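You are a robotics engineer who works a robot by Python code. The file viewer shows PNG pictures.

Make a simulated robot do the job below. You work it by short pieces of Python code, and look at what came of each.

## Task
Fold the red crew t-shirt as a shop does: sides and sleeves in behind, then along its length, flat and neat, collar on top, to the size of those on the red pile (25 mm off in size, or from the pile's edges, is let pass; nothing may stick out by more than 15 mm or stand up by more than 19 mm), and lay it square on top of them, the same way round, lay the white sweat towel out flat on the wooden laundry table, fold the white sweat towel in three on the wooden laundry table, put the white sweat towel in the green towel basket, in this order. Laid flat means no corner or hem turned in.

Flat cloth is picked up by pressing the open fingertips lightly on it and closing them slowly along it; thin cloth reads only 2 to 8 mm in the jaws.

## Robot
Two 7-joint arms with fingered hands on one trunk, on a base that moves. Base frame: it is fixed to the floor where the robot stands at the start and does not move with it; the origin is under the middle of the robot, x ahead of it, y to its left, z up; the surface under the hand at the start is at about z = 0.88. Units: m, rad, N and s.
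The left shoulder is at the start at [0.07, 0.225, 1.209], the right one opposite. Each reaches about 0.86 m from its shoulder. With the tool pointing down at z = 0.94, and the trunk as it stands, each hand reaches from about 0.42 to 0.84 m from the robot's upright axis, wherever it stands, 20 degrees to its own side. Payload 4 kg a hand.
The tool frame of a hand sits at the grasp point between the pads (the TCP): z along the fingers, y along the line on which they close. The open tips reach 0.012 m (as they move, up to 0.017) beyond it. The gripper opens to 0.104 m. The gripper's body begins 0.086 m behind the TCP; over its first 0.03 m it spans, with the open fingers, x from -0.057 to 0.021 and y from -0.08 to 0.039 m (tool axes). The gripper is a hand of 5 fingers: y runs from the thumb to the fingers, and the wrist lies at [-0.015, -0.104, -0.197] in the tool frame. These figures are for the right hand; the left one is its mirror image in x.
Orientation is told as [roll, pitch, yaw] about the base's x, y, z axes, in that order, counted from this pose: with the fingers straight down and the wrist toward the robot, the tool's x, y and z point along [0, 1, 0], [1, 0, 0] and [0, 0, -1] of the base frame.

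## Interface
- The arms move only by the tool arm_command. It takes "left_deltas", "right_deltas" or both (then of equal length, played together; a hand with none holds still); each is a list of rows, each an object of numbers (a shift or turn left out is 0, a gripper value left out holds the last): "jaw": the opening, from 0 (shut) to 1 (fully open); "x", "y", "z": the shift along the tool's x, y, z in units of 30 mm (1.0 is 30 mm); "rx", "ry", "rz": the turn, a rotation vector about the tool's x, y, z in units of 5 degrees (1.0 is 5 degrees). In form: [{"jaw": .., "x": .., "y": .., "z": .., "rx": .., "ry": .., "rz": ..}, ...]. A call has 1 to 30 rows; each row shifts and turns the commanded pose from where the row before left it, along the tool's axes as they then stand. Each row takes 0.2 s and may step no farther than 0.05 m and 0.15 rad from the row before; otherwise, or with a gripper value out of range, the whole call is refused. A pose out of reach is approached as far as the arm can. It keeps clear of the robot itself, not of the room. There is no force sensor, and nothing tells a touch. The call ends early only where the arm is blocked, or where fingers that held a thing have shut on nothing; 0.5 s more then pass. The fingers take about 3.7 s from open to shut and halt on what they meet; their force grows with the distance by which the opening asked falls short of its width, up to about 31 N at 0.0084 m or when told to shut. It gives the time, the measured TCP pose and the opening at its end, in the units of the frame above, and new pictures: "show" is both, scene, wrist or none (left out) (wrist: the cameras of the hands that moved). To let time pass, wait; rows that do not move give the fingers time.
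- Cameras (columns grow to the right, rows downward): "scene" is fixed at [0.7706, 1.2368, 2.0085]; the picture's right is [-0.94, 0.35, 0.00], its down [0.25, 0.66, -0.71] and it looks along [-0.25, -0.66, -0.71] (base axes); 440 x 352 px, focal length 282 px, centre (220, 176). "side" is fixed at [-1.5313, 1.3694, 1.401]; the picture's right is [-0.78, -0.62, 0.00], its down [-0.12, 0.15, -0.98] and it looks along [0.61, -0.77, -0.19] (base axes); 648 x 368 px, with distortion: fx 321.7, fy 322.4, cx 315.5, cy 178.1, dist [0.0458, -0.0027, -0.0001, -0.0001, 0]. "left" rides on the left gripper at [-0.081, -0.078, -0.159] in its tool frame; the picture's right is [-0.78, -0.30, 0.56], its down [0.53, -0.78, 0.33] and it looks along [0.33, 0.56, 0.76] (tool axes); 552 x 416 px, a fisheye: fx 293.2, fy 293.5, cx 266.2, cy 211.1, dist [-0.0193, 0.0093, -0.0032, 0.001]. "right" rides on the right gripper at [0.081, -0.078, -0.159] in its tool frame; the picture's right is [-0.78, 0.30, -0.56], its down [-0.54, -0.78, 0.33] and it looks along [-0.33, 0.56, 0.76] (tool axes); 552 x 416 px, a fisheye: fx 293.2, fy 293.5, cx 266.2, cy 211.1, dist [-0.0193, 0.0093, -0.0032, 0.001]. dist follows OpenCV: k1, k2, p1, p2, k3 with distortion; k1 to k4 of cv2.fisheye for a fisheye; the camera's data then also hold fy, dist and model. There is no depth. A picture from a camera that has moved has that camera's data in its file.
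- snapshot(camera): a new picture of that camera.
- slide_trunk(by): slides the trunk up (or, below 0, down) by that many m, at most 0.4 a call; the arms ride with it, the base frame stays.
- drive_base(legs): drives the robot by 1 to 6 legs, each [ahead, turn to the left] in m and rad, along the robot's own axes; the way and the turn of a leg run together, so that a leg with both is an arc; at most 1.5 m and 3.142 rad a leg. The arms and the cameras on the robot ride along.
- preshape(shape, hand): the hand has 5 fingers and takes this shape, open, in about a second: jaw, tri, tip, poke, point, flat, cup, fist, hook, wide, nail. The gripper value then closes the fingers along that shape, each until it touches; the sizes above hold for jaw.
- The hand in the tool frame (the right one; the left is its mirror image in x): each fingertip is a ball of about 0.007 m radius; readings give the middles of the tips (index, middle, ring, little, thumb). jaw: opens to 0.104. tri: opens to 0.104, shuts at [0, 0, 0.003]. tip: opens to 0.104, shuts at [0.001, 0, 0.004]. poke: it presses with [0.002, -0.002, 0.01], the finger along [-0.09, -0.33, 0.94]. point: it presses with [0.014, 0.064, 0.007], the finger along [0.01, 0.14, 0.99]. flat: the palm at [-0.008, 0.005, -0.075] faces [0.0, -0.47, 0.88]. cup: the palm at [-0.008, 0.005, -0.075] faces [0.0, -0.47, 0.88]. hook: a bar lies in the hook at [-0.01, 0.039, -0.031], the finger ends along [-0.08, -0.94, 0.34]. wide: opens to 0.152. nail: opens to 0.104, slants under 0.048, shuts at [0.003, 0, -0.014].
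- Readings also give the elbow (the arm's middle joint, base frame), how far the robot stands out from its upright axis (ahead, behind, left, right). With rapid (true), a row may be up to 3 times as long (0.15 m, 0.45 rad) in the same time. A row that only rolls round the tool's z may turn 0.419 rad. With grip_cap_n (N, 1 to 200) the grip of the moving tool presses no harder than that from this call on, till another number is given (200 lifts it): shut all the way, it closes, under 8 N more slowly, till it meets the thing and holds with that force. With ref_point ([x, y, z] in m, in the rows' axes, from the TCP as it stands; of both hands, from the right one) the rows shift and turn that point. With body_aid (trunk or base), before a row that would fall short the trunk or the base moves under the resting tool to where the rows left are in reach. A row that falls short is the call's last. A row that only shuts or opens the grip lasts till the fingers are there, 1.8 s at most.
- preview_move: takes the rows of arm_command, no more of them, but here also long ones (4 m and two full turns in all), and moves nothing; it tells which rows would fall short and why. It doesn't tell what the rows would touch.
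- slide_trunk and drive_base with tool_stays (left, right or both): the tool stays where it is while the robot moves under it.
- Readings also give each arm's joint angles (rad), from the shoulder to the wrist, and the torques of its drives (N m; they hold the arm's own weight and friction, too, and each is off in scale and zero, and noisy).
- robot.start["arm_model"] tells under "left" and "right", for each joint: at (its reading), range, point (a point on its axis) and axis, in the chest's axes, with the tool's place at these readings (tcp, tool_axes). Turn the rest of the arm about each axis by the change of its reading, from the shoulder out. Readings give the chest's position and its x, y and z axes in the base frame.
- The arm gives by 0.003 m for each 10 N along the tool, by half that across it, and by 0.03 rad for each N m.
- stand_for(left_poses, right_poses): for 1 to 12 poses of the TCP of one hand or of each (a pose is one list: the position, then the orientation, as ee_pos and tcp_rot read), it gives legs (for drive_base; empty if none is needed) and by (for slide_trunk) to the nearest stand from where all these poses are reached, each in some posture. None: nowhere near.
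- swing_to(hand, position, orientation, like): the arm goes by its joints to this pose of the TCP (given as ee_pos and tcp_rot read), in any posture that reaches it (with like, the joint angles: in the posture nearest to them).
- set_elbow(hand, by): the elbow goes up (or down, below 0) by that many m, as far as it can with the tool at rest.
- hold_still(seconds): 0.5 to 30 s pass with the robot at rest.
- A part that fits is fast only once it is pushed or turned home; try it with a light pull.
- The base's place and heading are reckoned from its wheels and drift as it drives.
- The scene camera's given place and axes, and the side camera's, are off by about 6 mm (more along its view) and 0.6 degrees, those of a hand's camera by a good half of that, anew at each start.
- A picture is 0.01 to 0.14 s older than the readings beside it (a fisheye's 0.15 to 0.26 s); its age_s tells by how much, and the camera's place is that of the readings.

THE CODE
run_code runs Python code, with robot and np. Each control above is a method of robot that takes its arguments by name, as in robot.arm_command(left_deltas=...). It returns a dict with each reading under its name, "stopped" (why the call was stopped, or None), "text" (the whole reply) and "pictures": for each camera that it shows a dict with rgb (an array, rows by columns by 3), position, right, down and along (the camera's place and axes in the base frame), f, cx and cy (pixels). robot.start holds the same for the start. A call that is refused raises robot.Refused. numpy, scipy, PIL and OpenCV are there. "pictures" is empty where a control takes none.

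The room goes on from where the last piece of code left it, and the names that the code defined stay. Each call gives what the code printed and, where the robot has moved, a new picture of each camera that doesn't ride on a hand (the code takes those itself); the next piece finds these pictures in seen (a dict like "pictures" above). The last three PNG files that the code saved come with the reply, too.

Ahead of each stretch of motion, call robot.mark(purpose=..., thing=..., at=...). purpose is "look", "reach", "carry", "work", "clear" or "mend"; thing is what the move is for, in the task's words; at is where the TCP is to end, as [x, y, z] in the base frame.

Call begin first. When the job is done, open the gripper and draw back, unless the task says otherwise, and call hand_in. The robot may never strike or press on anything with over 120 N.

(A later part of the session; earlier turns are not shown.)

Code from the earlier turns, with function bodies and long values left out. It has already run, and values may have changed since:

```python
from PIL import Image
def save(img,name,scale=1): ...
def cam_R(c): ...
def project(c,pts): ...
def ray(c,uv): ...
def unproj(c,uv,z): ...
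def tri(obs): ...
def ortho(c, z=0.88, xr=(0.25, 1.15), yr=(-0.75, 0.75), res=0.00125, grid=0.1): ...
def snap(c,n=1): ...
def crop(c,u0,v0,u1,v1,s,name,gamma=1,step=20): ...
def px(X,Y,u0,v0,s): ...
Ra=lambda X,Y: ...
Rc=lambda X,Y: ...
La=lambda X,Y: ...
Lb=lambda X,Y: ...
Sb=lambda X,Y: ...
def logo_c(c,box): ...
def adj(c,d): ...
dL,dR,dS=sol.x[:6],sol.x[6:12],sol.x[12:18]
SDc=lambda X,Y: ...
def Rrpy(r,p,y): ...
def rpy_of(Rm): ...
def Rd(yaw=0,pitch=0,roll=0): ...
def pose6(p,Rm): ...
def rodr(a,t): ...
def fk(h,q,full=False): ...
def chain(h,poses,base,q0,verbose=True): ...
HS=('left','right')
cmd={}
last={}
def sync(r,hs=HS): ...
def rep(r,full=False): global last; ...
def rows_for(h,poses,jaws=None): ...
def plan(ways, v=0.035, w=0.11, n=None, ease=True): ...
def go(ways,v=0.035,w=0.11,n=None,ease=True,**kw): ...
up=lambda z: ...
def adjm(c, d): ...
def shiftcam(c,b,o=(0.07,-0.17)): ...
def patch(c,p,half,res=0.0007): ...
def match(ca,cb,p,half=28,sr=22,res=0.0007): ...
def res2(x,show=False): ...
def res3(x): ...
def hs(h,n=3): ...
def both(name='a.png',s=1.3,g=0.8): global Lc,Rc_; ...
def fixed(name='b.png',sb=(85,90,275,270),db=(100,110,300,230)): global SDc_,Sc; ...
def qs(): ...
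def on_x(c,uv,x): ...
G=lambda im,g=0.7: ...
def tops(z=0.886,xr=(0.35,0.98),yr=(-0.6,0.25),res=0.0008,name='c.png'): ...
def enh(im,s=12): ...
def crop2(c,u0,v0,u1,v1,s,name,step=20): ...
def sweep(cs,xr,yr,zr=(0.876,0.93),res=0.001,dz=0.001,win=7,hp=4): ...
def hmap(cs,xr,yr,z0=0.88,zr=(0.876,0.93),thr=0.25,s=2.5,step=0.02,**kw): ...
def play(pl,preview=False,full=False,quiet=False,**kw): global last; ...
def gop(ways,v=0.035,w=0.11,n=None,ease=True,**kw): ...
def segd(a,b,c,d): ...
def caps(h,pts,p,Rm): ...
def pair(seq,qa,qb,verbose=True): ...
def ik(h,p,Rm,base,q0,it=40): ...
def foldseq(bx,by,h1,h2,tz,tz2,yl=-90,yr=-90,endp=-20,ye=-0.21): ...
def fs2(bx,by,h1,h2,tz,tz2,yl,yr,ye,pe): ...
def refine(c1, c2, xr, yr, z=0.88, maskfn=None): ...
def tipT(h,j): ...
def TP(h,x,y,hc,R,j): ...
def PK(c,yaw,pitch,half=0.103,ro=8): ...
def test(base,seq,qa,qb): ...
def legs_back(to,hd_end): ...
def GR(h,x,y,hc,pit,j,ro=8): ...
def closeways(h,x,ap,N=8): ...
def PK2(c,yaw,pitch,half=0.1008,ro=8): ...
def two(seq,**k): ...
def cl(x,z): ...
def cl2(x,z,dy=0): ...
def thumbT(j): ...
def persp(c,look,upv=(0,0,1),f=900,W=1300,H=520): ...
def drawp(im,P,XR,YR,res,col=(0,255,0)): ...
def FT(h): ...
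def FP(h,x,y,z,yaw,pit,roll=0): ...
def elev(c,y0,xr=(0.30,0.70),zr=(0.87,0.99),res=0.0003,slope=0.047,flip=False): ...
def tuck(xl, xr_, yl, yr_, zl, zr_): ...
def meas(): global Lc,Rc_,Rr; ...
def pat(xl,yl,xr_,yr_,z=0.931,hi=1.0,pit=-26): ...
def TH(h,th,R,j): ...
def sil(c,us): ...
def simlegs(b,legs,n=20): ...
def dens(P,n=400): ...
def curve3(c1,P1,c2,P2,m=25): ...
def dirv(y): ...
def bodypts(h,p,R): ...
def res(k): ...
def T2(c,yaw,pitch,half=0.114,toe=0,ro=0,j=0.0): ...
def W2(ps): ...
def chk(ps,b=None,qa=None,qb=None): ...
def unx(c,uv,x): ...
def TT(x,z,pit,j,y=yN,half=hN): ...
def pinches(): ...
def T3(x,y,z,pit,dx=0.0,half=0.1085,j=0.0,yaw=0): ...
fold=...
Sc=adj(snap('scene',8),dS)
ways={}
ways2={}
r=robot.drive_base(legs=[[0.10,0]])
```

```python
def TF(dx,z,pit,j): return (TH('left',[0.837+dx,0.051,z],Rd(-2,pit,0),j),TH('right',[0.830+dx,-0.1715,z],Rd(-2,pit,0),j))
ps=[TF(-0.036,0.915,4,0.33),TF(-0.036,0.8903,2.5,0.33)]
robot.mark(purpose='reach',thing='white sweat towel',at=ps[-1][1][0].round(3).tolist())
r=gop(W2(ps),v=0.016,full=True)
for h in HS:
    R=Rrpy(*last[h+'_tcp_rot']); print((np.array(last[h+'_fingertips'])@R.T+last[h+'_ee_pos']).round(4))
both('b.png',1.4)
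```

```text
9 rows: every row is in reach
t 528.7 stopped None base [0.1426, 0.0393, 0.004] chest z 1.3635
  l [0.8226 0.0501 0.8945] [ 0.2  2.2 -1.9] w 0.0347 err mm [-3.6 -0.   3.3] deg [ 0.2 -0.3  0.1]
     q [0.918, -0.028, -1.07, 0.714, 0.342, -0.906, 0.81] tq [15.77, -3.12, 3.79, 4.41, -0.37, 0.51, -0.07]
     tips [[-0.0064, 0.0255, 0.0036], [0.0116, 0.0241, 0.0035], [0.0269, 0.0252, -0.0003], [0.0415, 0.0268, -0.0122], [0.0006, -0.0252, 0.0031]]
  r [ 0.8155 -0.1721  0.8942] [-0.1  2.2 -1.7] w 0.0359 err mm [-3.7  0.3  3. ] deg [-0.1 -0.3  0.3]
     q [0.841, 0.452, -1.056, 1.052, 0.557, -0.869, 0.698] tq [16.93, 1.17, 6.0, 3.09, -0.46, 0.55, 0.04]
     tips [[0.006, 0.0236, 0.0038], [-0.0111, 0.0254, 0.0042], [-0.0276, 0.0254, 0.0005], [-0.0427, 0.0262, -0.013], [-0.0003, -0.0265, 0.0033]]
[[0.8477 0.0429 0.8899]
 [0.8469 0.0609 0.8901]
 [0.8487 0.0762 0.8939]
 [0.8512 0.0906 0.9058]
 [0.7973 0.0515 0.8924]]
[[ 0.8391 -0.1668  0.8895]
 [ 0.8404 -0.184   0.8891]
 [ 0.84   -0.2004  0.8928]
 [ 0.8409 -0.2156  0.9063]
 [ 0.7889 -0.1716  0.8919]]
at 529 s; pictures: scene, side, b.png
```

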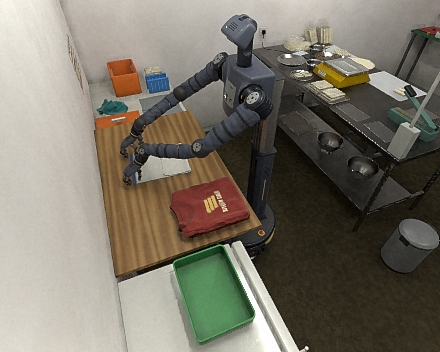

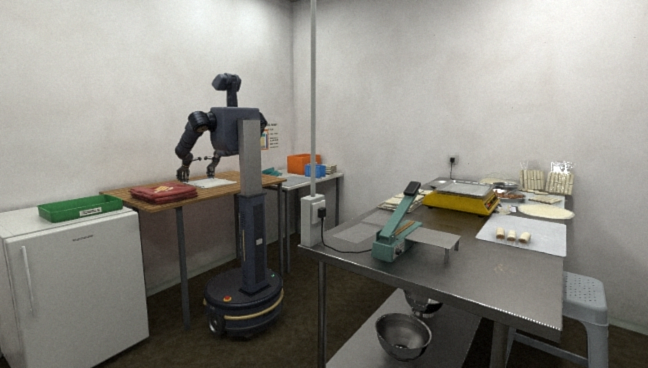

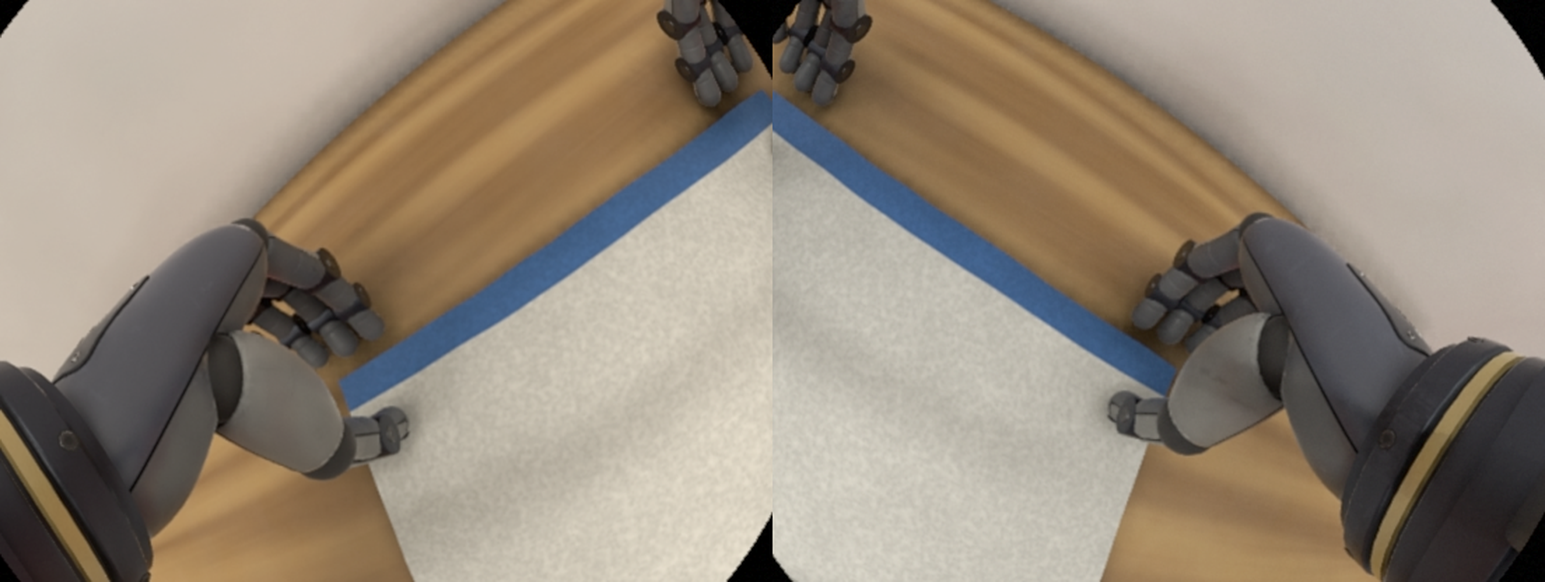

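```python
ps=[TF(-0.035,0.8905,4.5,0.30),TF(-0.031,0.8905,6,0.0)]
r=go(W2(ps[:1]),n=2,ease=False)
r=go(W2(ps[1:]),n=8,ease=False,grip_cap_n=12,full=True)
Lc,Rc_=hs('left',4),hs('right',4); pinches()
```

```text
t 529.9 stopped None base [0.1426, 0.0393, 0.004] chest z 1.3632
  l [0.8221 0.0501 0.8941] [-0.2  4.3 -1.9] w 0.0308 err mm [-3.6 -0.1  3.5] deg [-0.2 -0.2  0.1]
  r [ 0.815  -0.1724  0.8939] [ 0.   4.2 -1.7] w 0.0316 err mm [-3.7 -0.1  3.3] deg [-0.  -0.3  0.3]
t 532.0 stopped None base [0.1426, 0.0393, 0.004] chest z 1.3636
  l [0.811  0.0507 0.895 ] [-0.2  5.9 -1.8] w 0.0 err mm [-3.2 -0.   3.3] deg [-0.2 -0.1  0.2]
     q [0.953, -0.005, -1.154, 0.733, 0.475, -0.949, 0.812] tq [15.73, -2.99, 3.84, 3.77, -0.28, 0.39, -0.09]
     tips [[-0.0056, 0.0054, 0.0043], [0.0108, 0.0062, 0.0041], [0.0284, 0.0021, 0.0015], [0.0418, 0.003, -0.0123], [0.0003, -0.0069, 0.0023]]
  r [ 0.8037 -0.1722  0.8947] [ 0.2  5.7 -1.8] w 0.009 err mm [-3.5 -0.4  3. ] deg [ 0.2 -0.3  0.2]
     q [0.846, 0.461, -1.051, 1.07, 0.613, -0.929, 0.667] tq [16.84, 2.02, 5.77, 3.44, -0.29, 0.3, 0.01]
     tips [[0.007, 0.0121, 0.0044], [-0.0111, 0.0097, 0.0032], [-0.0277, 0.0082, 0.0003], [-0.0417, 0.009, -0.0136], [0.0005, -0.0047, -0.0003]]
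at 532 s; pictures: scene, side, a.png, b.png
```

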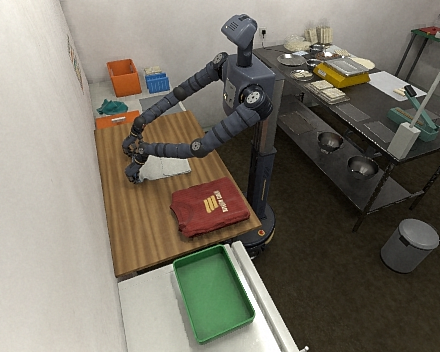

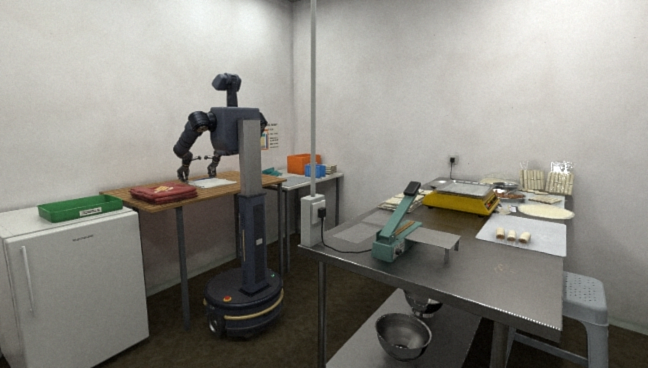

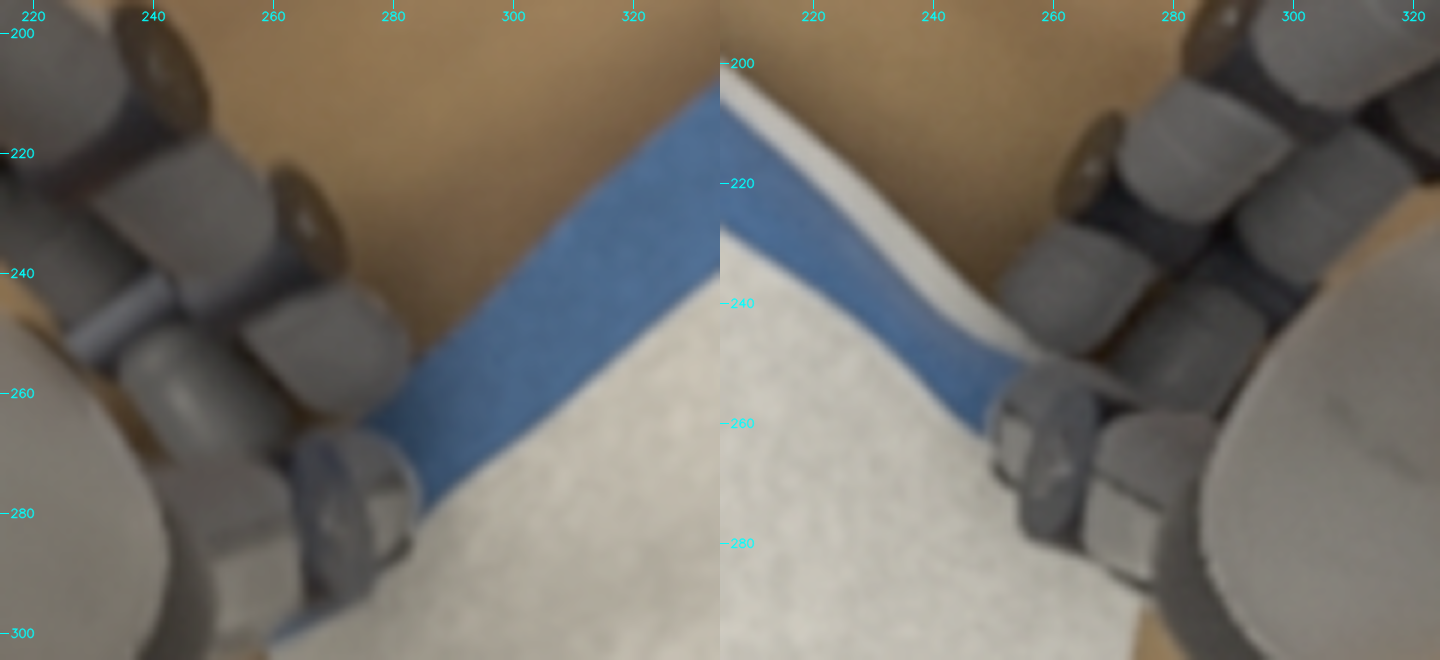

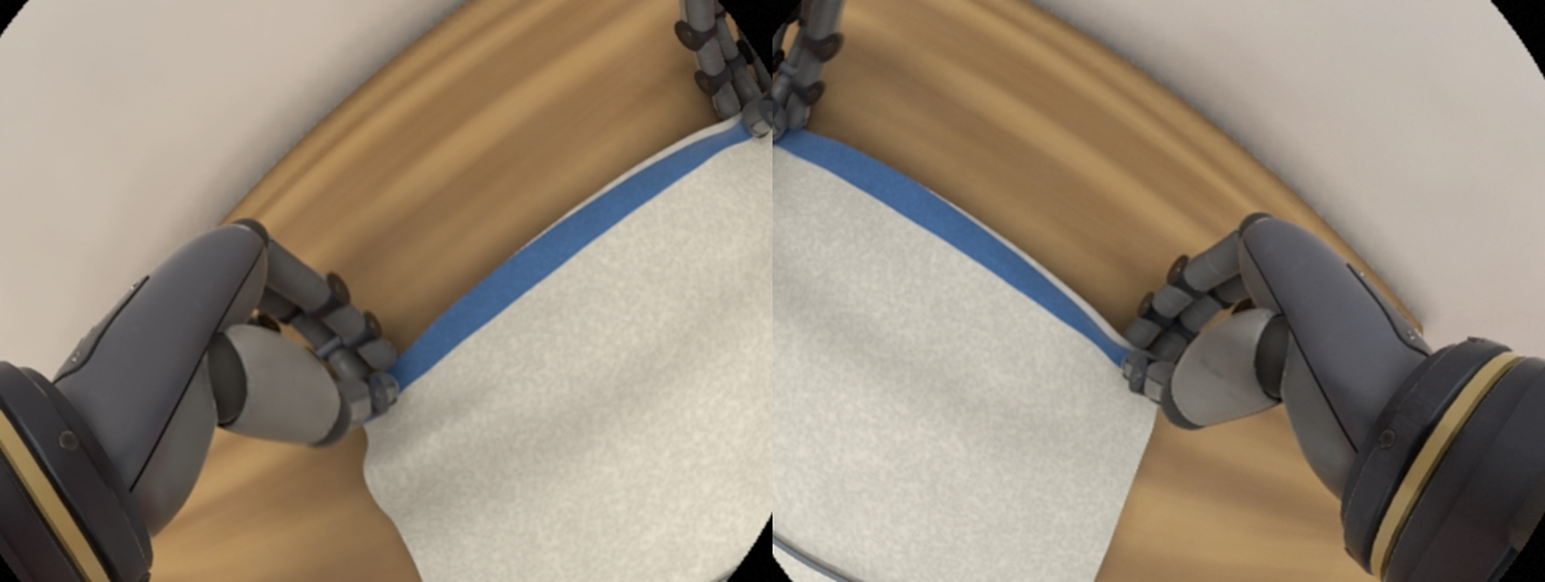

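```python
tops(0.885,(0.55,0.92),(-0.26,0.2),0.0005)
Sc=adj(snap('scene',8),dS); save(ortho(Sc,0.888,(0.40,0.92),(-0.26,0.2),0.0007,0.05),'a.png')
crop(Lc,462,30,552,130,7,'b.png',0.7); a=np.array(Image.open('b.png')); crop(Rc_,0,40,90,140,7,'b.png',0.7); b=np.array(Image.open('b.png')); save(np.hstack([a,b]),'b.png')
for h in HS:
    R=Rrpy(*last[h+'_tcp_rot']); print((np.array(last[h+'_fingertips'])@R.T+last[h+'_ee_pos']).round(4))
print(last['chest axes'])
```

```text
[[0.8158 0.0449 0.8902]
 [0.8171 0.0613 0.8903]
 [0.8138 0.079  0.8932]
 [0.8165 0.0924 0.9068]
 [0.8039 0.0512 0.8934]]
[[ 0.8155 -0.1655  0.8891]
 [ 0.8127 -0.1836  0.8905]
 [ 0.811  -0.2001  0.8935]
 [ 0.8127 -0.2142  0.9072]
 [ 0.7991 -0.1716  0.8955]]
[[1.0, 0.001, -0.0001], [-0.001, 1.0, 0.0001], [0.0001, -0.0001, 1.0]]
at 533 s; pictures: c.png, a.png, b.png
```

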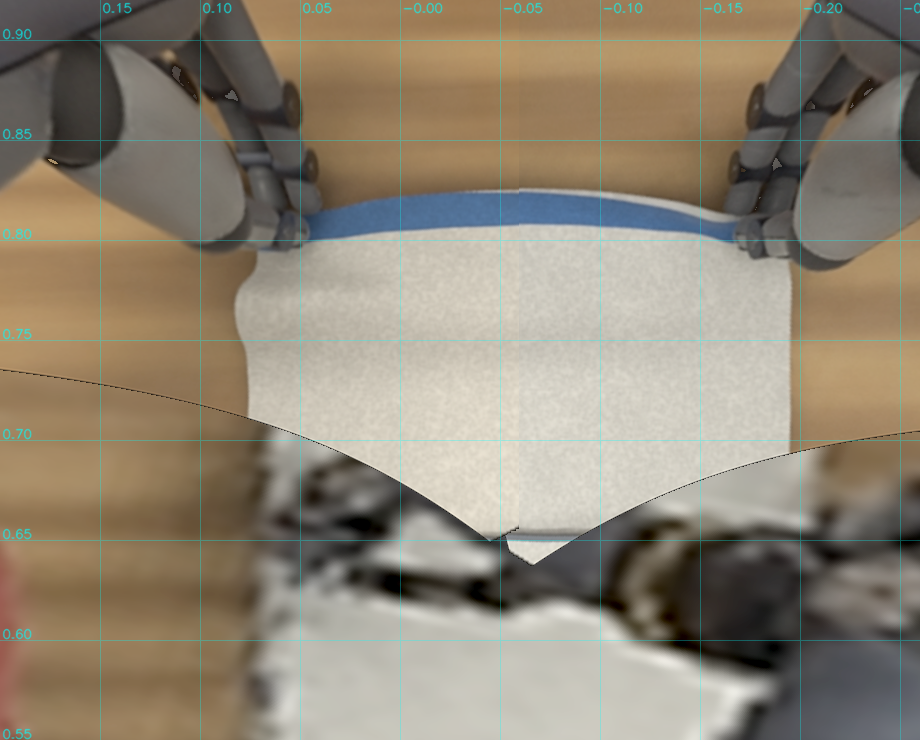

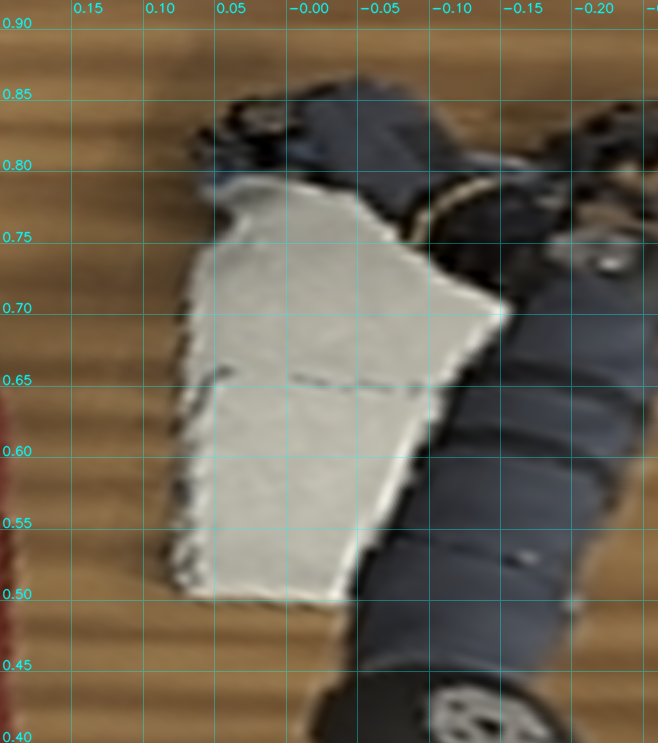

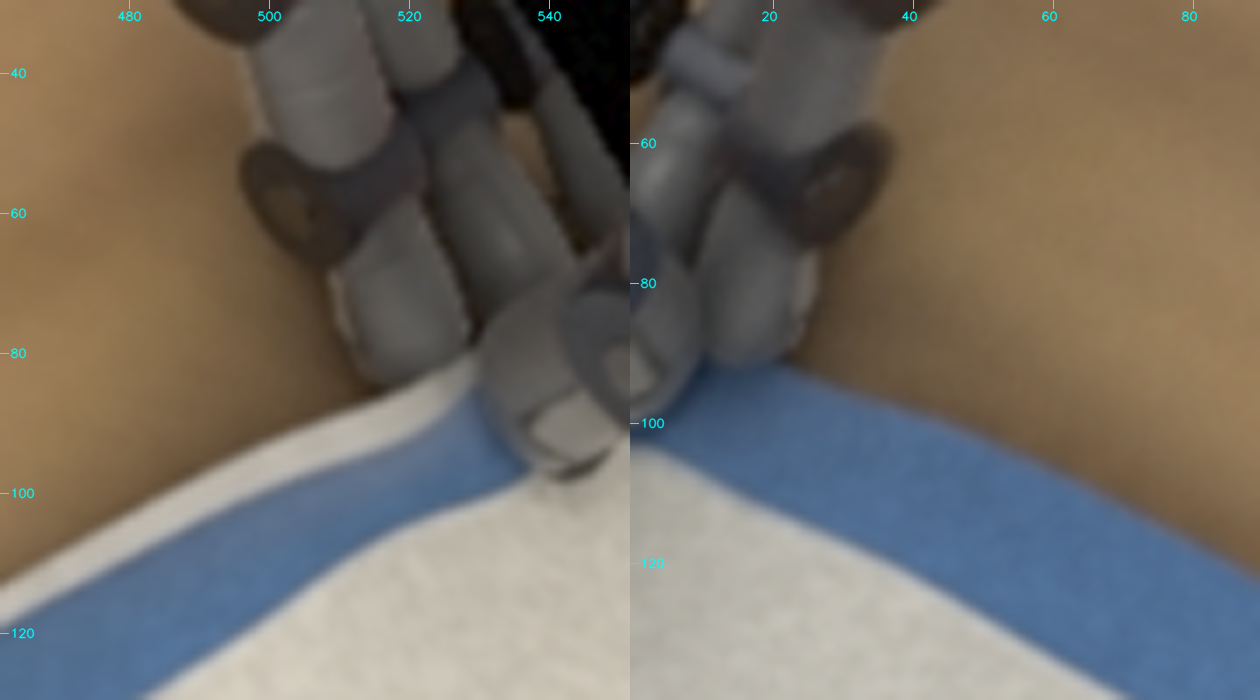

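```python
robot.mark(purpose='mend',thing='white sweat towel',at=[0.82,-0.172,0.892])
r=go(W2([TF(-0.040,0.897,2,0.35)]),n=6,ease=False,full=True)
Lc,Rc_=hs('left',4),hs('right',4); both('b.png',1.4); tops(0.885,(0.62,0.92),(-0.26,0.2),0.0005)
for h in HS:
    R=Rrpy(*last[h+'_tcp_rot']); print((np.array(last[h+'_fingertips'])@R.T+last[h+'_ee_pos']).round(4))
```

```text
t 534.6 stopped None base [0.1426, 0.0393, 0.004] chest z 1.3636
  l [0.8205 0.0504 0.9012] [ 0.   2.  -1.8] w 0.0328 err mm [-2.7  0.3  3.1] deg [0.  0.  0.2]
     q [0.946, 0.01, -1.166, 0.77, 0.405, -0.923, 0.869] tq [15.96, -2.67, 4.04, 4.19, -0.48, 0.45, -0.04]
     tips [[-0.006, 0.025, 0.0038], [0.0103, 0.0249, 0.0041], [0.0282, 0.0258, -0.0002], [0.0422, 0.0273, -0.0117], [0.0002, -0.0264, 0.0028]]
  r [ 0.813  -0.1728  0.9009] [-0.2  1.7 -1.8] w 0.0331 err mm [-3.2 -0.4  2.8] deg [-0.2 -0.3  0.2]
     q [0.833, 0.471, -1.045, 1.1, 0.539, -0.888, 0.716] tq [17.13, 1.62, 6.33, 3.59, -0.42, 0.57, 0.03]
     tips [[0.0061, 0.0243, 0.0036], [-0.0112, 0.0246, 0.0043], [-0.0284, 0.0258, 0.0004], [-0.0429, 0.0272, -0.0122], [-0.0006, -0.0247, 0.0026]]
[[0.8452 0.0436 0.8965]
 [0.8455 0.0599 0.8962]
 [0.8472 0.0778 0.9005]
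 [0.8495 0.0917 0.9119]
 [0.794  0.0514 0.8993]]
[[ 0.8374 -0.1675  0.8966]
 [ 0.8371 -0.1848  0.8959]
 [ 0.8379 -0.202   0.8998]
 [ 0.8392 -0.2165  0.9124]
 [ 0.7882 -0.1726  0.899 ]]
at 535 s; pictures: scene, side, b.png, c.png
```

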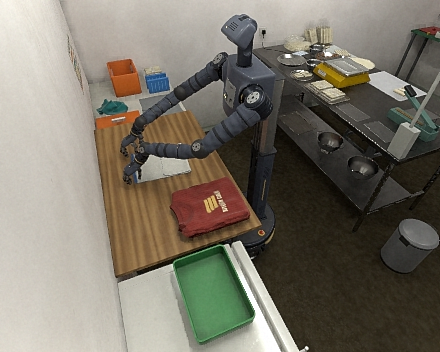

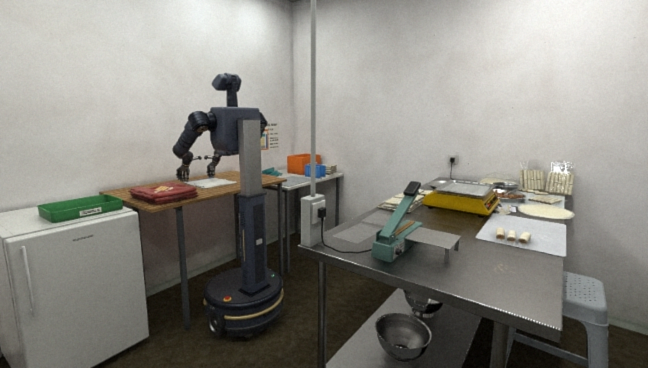

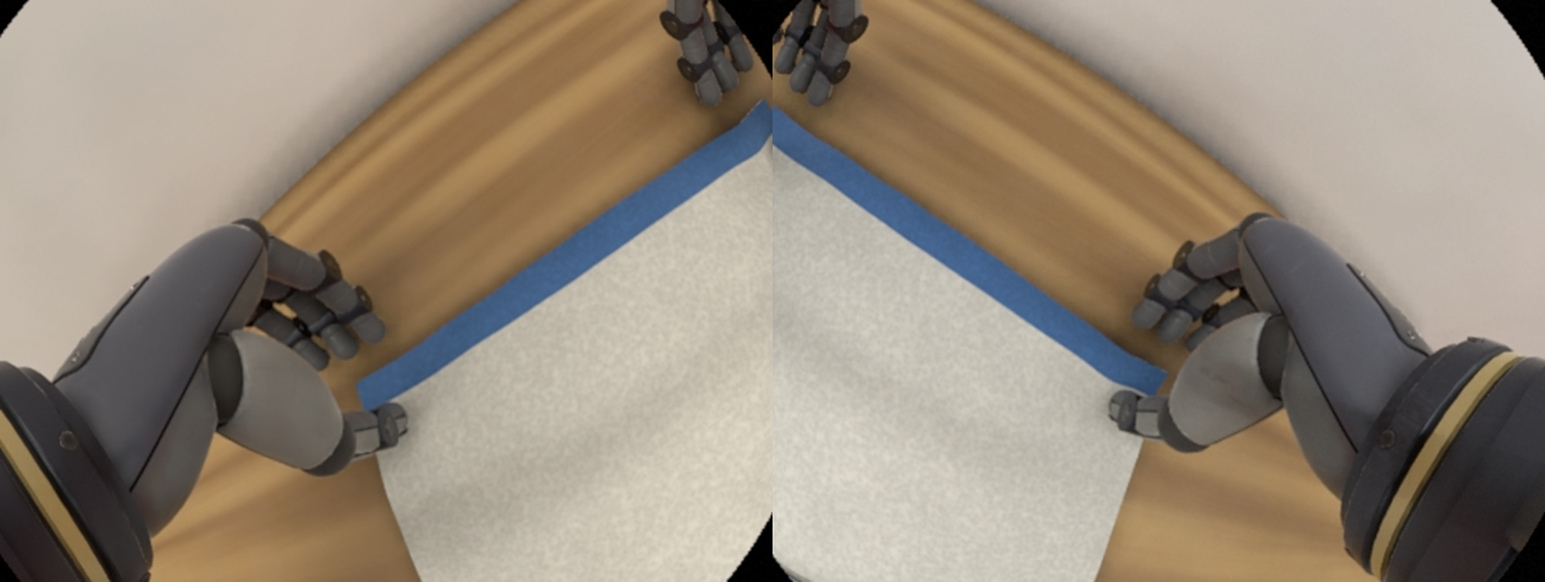

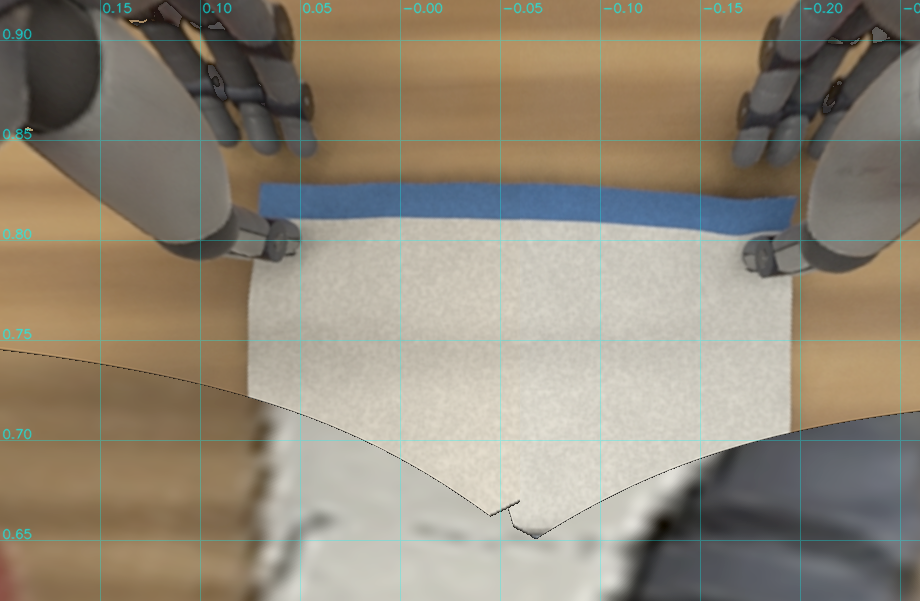

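```python
sync(last)
def TF(dx,z,pit,j): return (TH('left',[0.828+dx,0.0495,z],Rd(-2,pit,0),j),TH('right',[0.8215+dx,-0.1735,z],Rd(-2,pit,0),j))
r=go(W2([TF(-0.034,0.8873,-1.5,0.32)]),n=4,full=True)
def tipsW():
    for h in HS:
        R=Rrpy(*last[h+'_tcp_rot']); print(h,(np.array(last[h+'_fingertips'])@R.T+last[h+'_ee_pos']).round(4)[[0,1,4]].tolist())
tipsW(); both('b.png',1.4)
```

```text
t 535.7 stopped None base [0.1425, 0.0393, 0.004] chest z 1.3638
  l [0.8172 0.0484 0.8941] [-0.2 -1.5 -2.4] w 0.0328 err mm [-1.4 -0.2  4.2] deg [-0.2  0.  -0.4]
     q [0.911, 0.03, -1.183, 0.815, 0.321, -0.878, 0.937] tq [12.72, -2.43, 3.13, 2.43, -0.13, 0.21, -0.14]
     tips [[-0.0054, 0.0237, 0.0041], [0.0115, 0.0233, 0.0042], [0.0279, 0.0251, -0.0009], [0.0429, 0.0257, -0.012], [0.0004, -0.0237, 0.0033]]
  r [ 0.8109 -0.1731  0.8948] [ 0.2 -1.7 -2.1] w 0.0331 err mm [-1.2  1.3  4.9] deg [ 0.2 -0.2 -0.1]
     q [0.792, 0.483, -1.038, 1.126, 0.459, -0.833, 0.778] tq [13.73, 2.1, 5.03, 2.69, -0.42, 0.36, -0.02]
     tips [[0.0063, 0.0243, 0.0044], [-0.0109, 0.024, 0.0041], [-0.0271, 0.0244, -0.0003], [-0.0429, 0.0272, -0.0122], [-0.0006, -0.0247, 0.0026]]
left [[0.8407, 0.042, 0.8906], [0.8411, 0.0589, 0.8905], [0.7936, 0.0498, 0.8902]]
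right [[0.8355, -0.1677, 0.8911], [0.8346, -0.1849, 0.8914], [0.7863, -0.1728, 0.8915]]
at 536 s; pictures: scene, side, b.png
```

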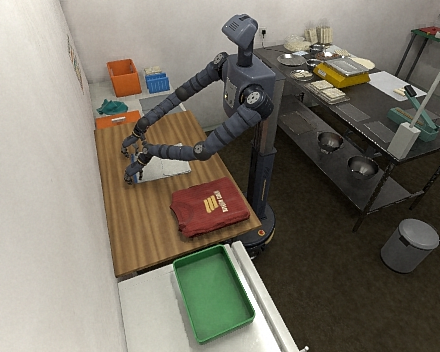

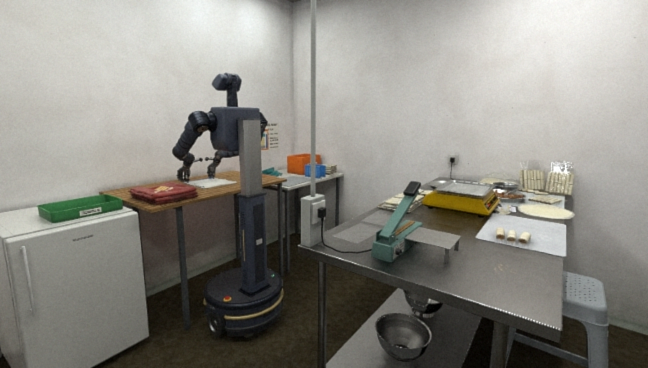

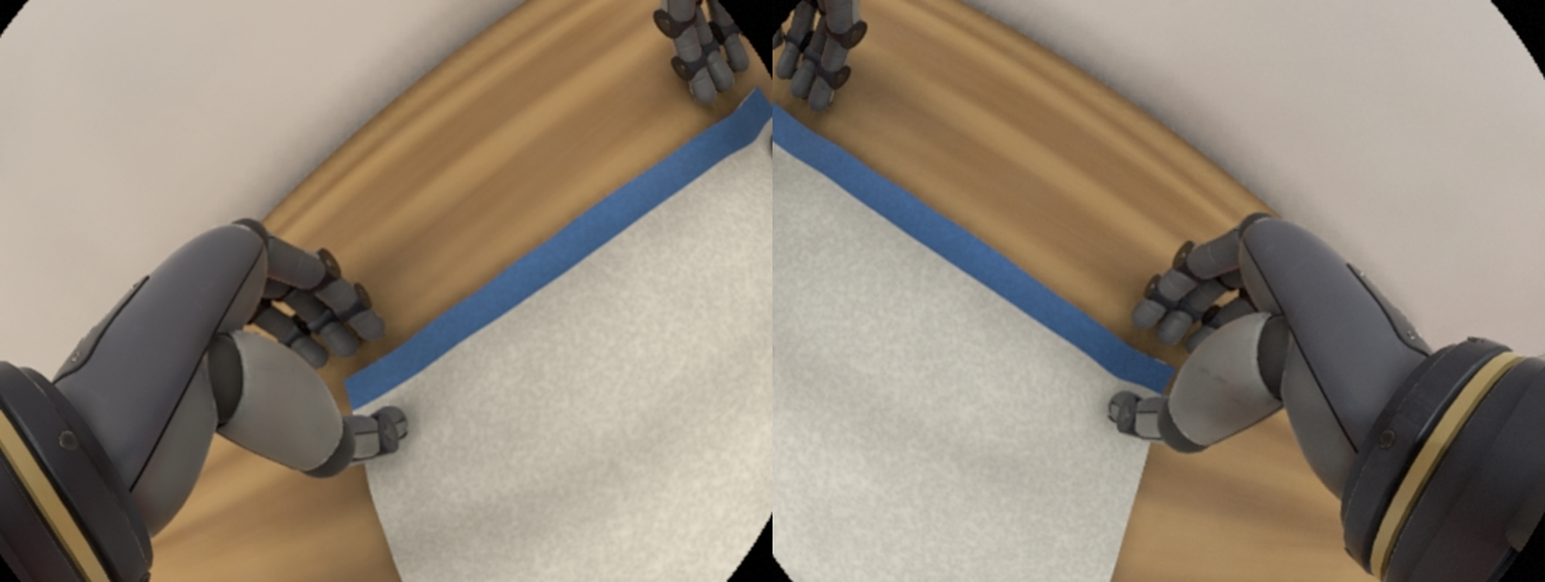

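```python
r=go(W2([TF(-0.031,0.8885,1.5,0.28),TF(-0.025,0.8885,2.5,0.14),TF(-0.019,0.889,3.0,0.0)]),n=10,ease=False,grip_cap_n=12,full=True)
tipsW(); Lc,Rc_=hs('left',4),hs('right',4); pinches(); tops(0.885,(0.62,0.92),(-0.26,0.2),0.0005)
```

```text
t 538.2 stopped None base [0.1426, 0.0393, 0.004] chest z 1.3633
  l [0.8172 0.048  0.8939] [-0.2  2.8 -2.1] w 0.0 err mm [ 0.1 -1.2  3.3] deg [-0.2 -0.2 -0.1]
     q [0.941, -0.007, -1.159, 0.735, 0.415, -0.906, 0.848] tq [12.57, -1.45, 3.01, 3.5, -0.35, 0.2, -0.03]
     tips [[-0.007, 0.0041, 0.0047], [0.0112, 0.0034, 0.0048], [0.0278, -0.0002, 0.0014], [0.0428, 0.0022, -0.012], [-0.0004, -0.0129, 0.0031]]
  r [ 0.8097 -0.1739  0.892 ] [ 0.2  3.  -2.2] w 0.0101 err mm [-0.9 -0.1  1.4] deg [ 0.2 -0.  -0.2]
     q [0.843, 0.464, -1.073, 1.065, 0.576, -0.876, 0.712] tq [16.13, 1.94, 5.46, 3.14, -0.25, 0.27, 0.01]
     tips [[0.0056, 0.0106, 0.0032], [-0.0112, 0.0107, 0.0031], [-0.0282, 0.0067, 0.0003], [-0.0435, 0.0088, -0.0119], [0.0005, -0.005, -0.0002]]
left [[0.8208, 0.0408, 0.889], [0.8208, 0.0591, 0.8889], [0.8042, 0.0481, 0.8914]]
right [[0.8203, -0.1687, 0.8883], [0.8198, -0.1855, 0.8883], [0.8047, -0.1732, 0.8925]]
at 538 s; pictures: scene, side, a.png, b.png, c.png
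```

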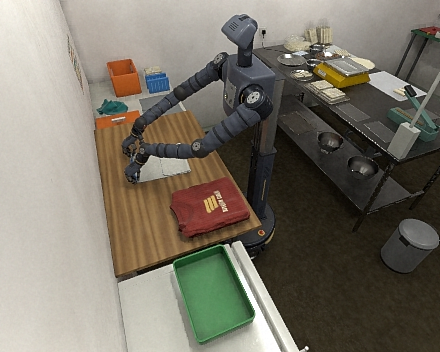

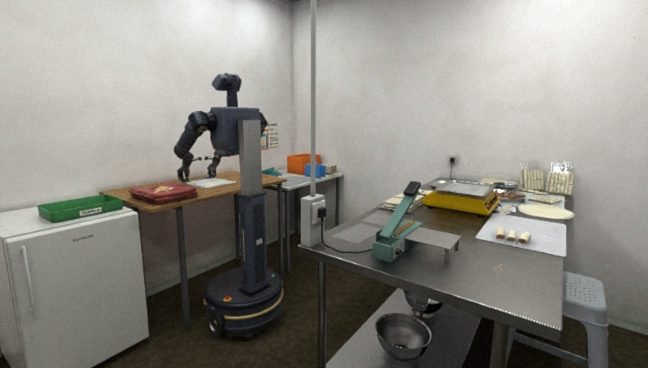

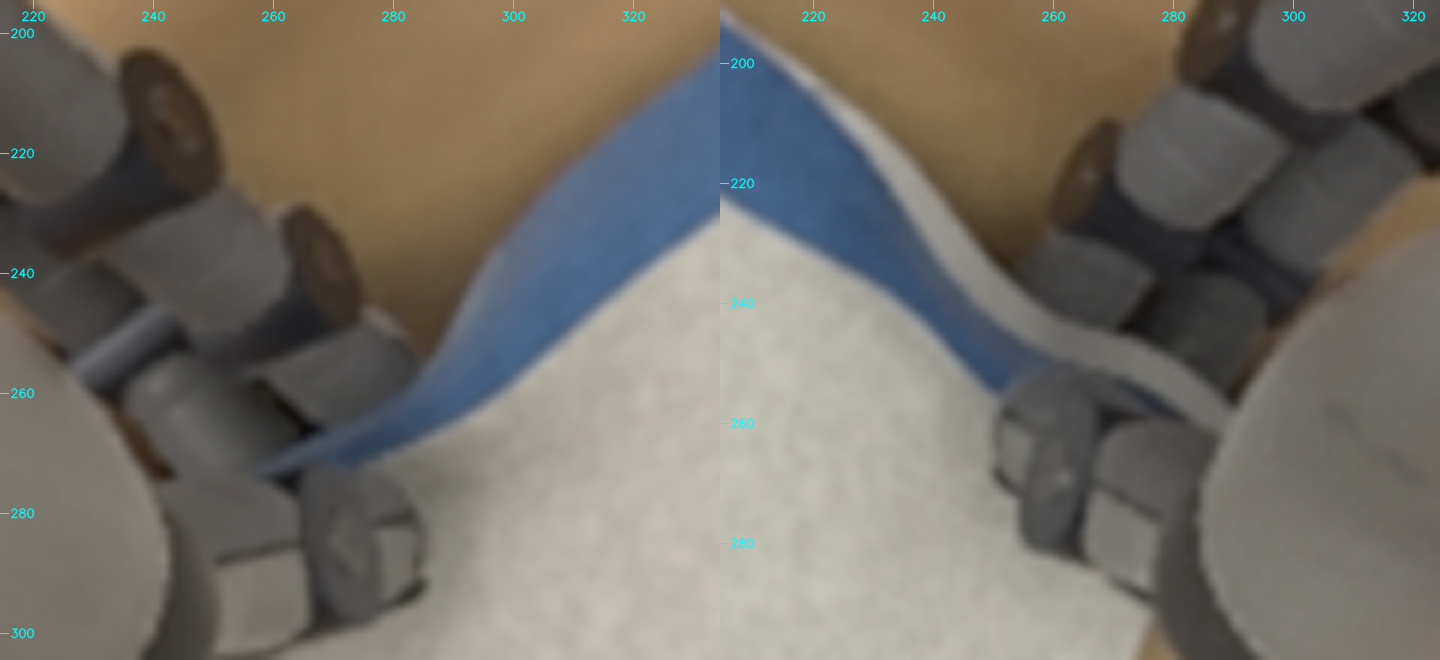

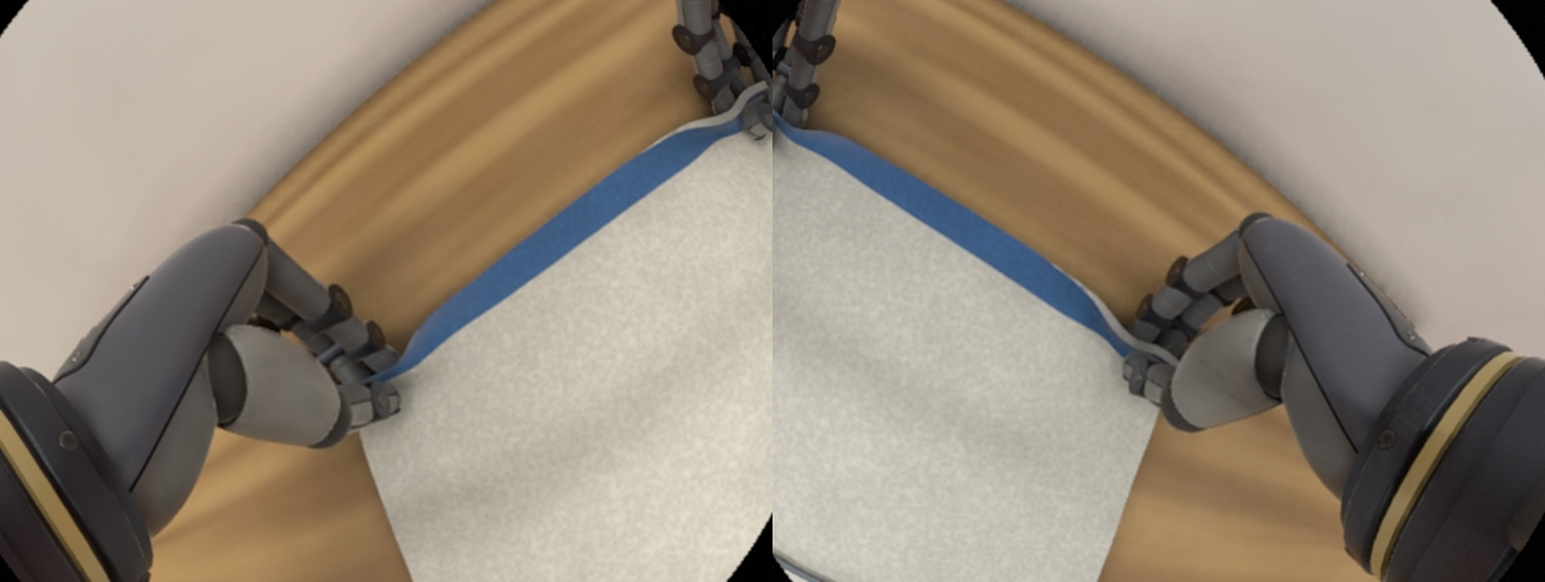

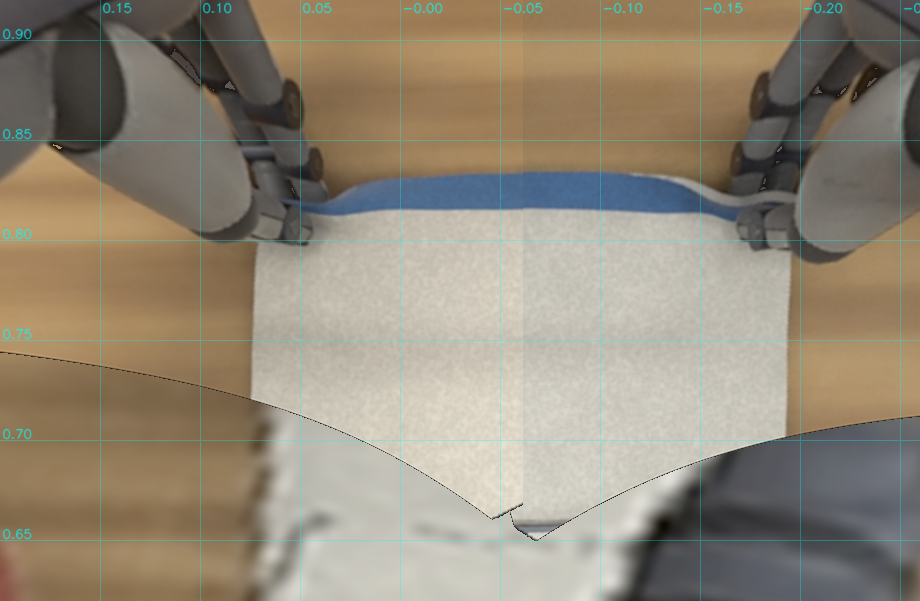

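```python
hf=0.1105
fold=[T3(0.803,-0.0625,0.93,0,0.0035,hf,yaw=-2),T3(0.757,-0.061,0.983,-5,0.004,hf,yaw=-2),T3(0.68,-0.0585,1.008,-15,0.0045,hf,yaw=-2),T3(0.605,-0.056,0.99,-25,0.005,hf,yaw=-2),T3(0.553,-0.0545,0.947,-33,0.0055,hf,yaw=-2),T3(0.531,-0.0535,0.913,-37,0.006,hf,yaw=-2)]
chk(fold[-2:])
robot.mark(purpose='work',thing='white sweat towel',at=[0.525,-0.164,0.913])
r=gop(W2(fold),v=0.02,w=0.08,full=True)
Lc,Rc_=hs('left',4),hs('right',4); pinches()
Sc=adj(snap('scene',8),dS); save(ortho(Sc,0.893,(0.40,0.8),(-0.26,0.2),0.0007,0.05),'c.png')
```

```text
[ 0.553 -0.055  0.947] L [ 0.05  0.35 -1.13  1.96 -0.96 -1.19  1.32] 0.000 [0.24 0.36 1.05] R [-0.06  0.91 -0.99  2.16 -0.9  -1.09  1.66] 0.000 [ 0.21 -0.44  1.15]
[ 0.531 -0.054  0.913] L [-0.06  0.34 -1.11  1.84 -1.19 -1.09  1.49] 0.000 [0.2  0.36 1.05] R [-0.18  0.84 -0.98  2.03 -1.16 -1.05  1.82] 0.000 [ 0.18 -0.42  1.13]
21 rows: every row is in reach
t 542.9 stopped None base [0.1426, 0.0393, 0.004] chest z 1.3637
  l [0.5366 0.0576 0.9117] [ -0.1 -37.2  -2.1] w 0.0 err mm [-0.4  0.6 -1.3] deg [-0.1 -0.2 -0.2]
     q [0.387, 0.422, -1.635, 1.833, -0.939, -1.484, 1.726] tq [5.44, 0.27, 2.88, 5.6, -1.33, -0.18, -0.01]
     tips [[-0.0045, 0.0054, 0.0052], [0.0115, 0.0067, 0.005], [0.0285, -0.0007, 0.0002], [0.0428, 0.0022, -0.012], [0.0012, -0.0092, 0.0038]]
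  r [ 0.5241 -0.1629  0.9138] [  0.4 -37.2  -2.3] w 0.0066 err mm [-0.9  1.1  0.8] deg [ 0.3 -0.2 -0. ]
     q [-0.033, 0.89, -1.162, 2.028, -1.124, -1.155, 1.881] tq [3.67, 5.69, 3.84, 5.01, -0.94, -0.31, 0.03]
     tips [[0.0064, 0.0085, 0.0043], [-0.0106, 0.0081, 0.0028], [-0.0278, 0.0048, -0.0003], [-0.043, 0.0061, -0.0124], [0.0019, -0.0044, -0.0005]]
at 543 s; pictures: scene, side, a.png, b.png, c.png
```

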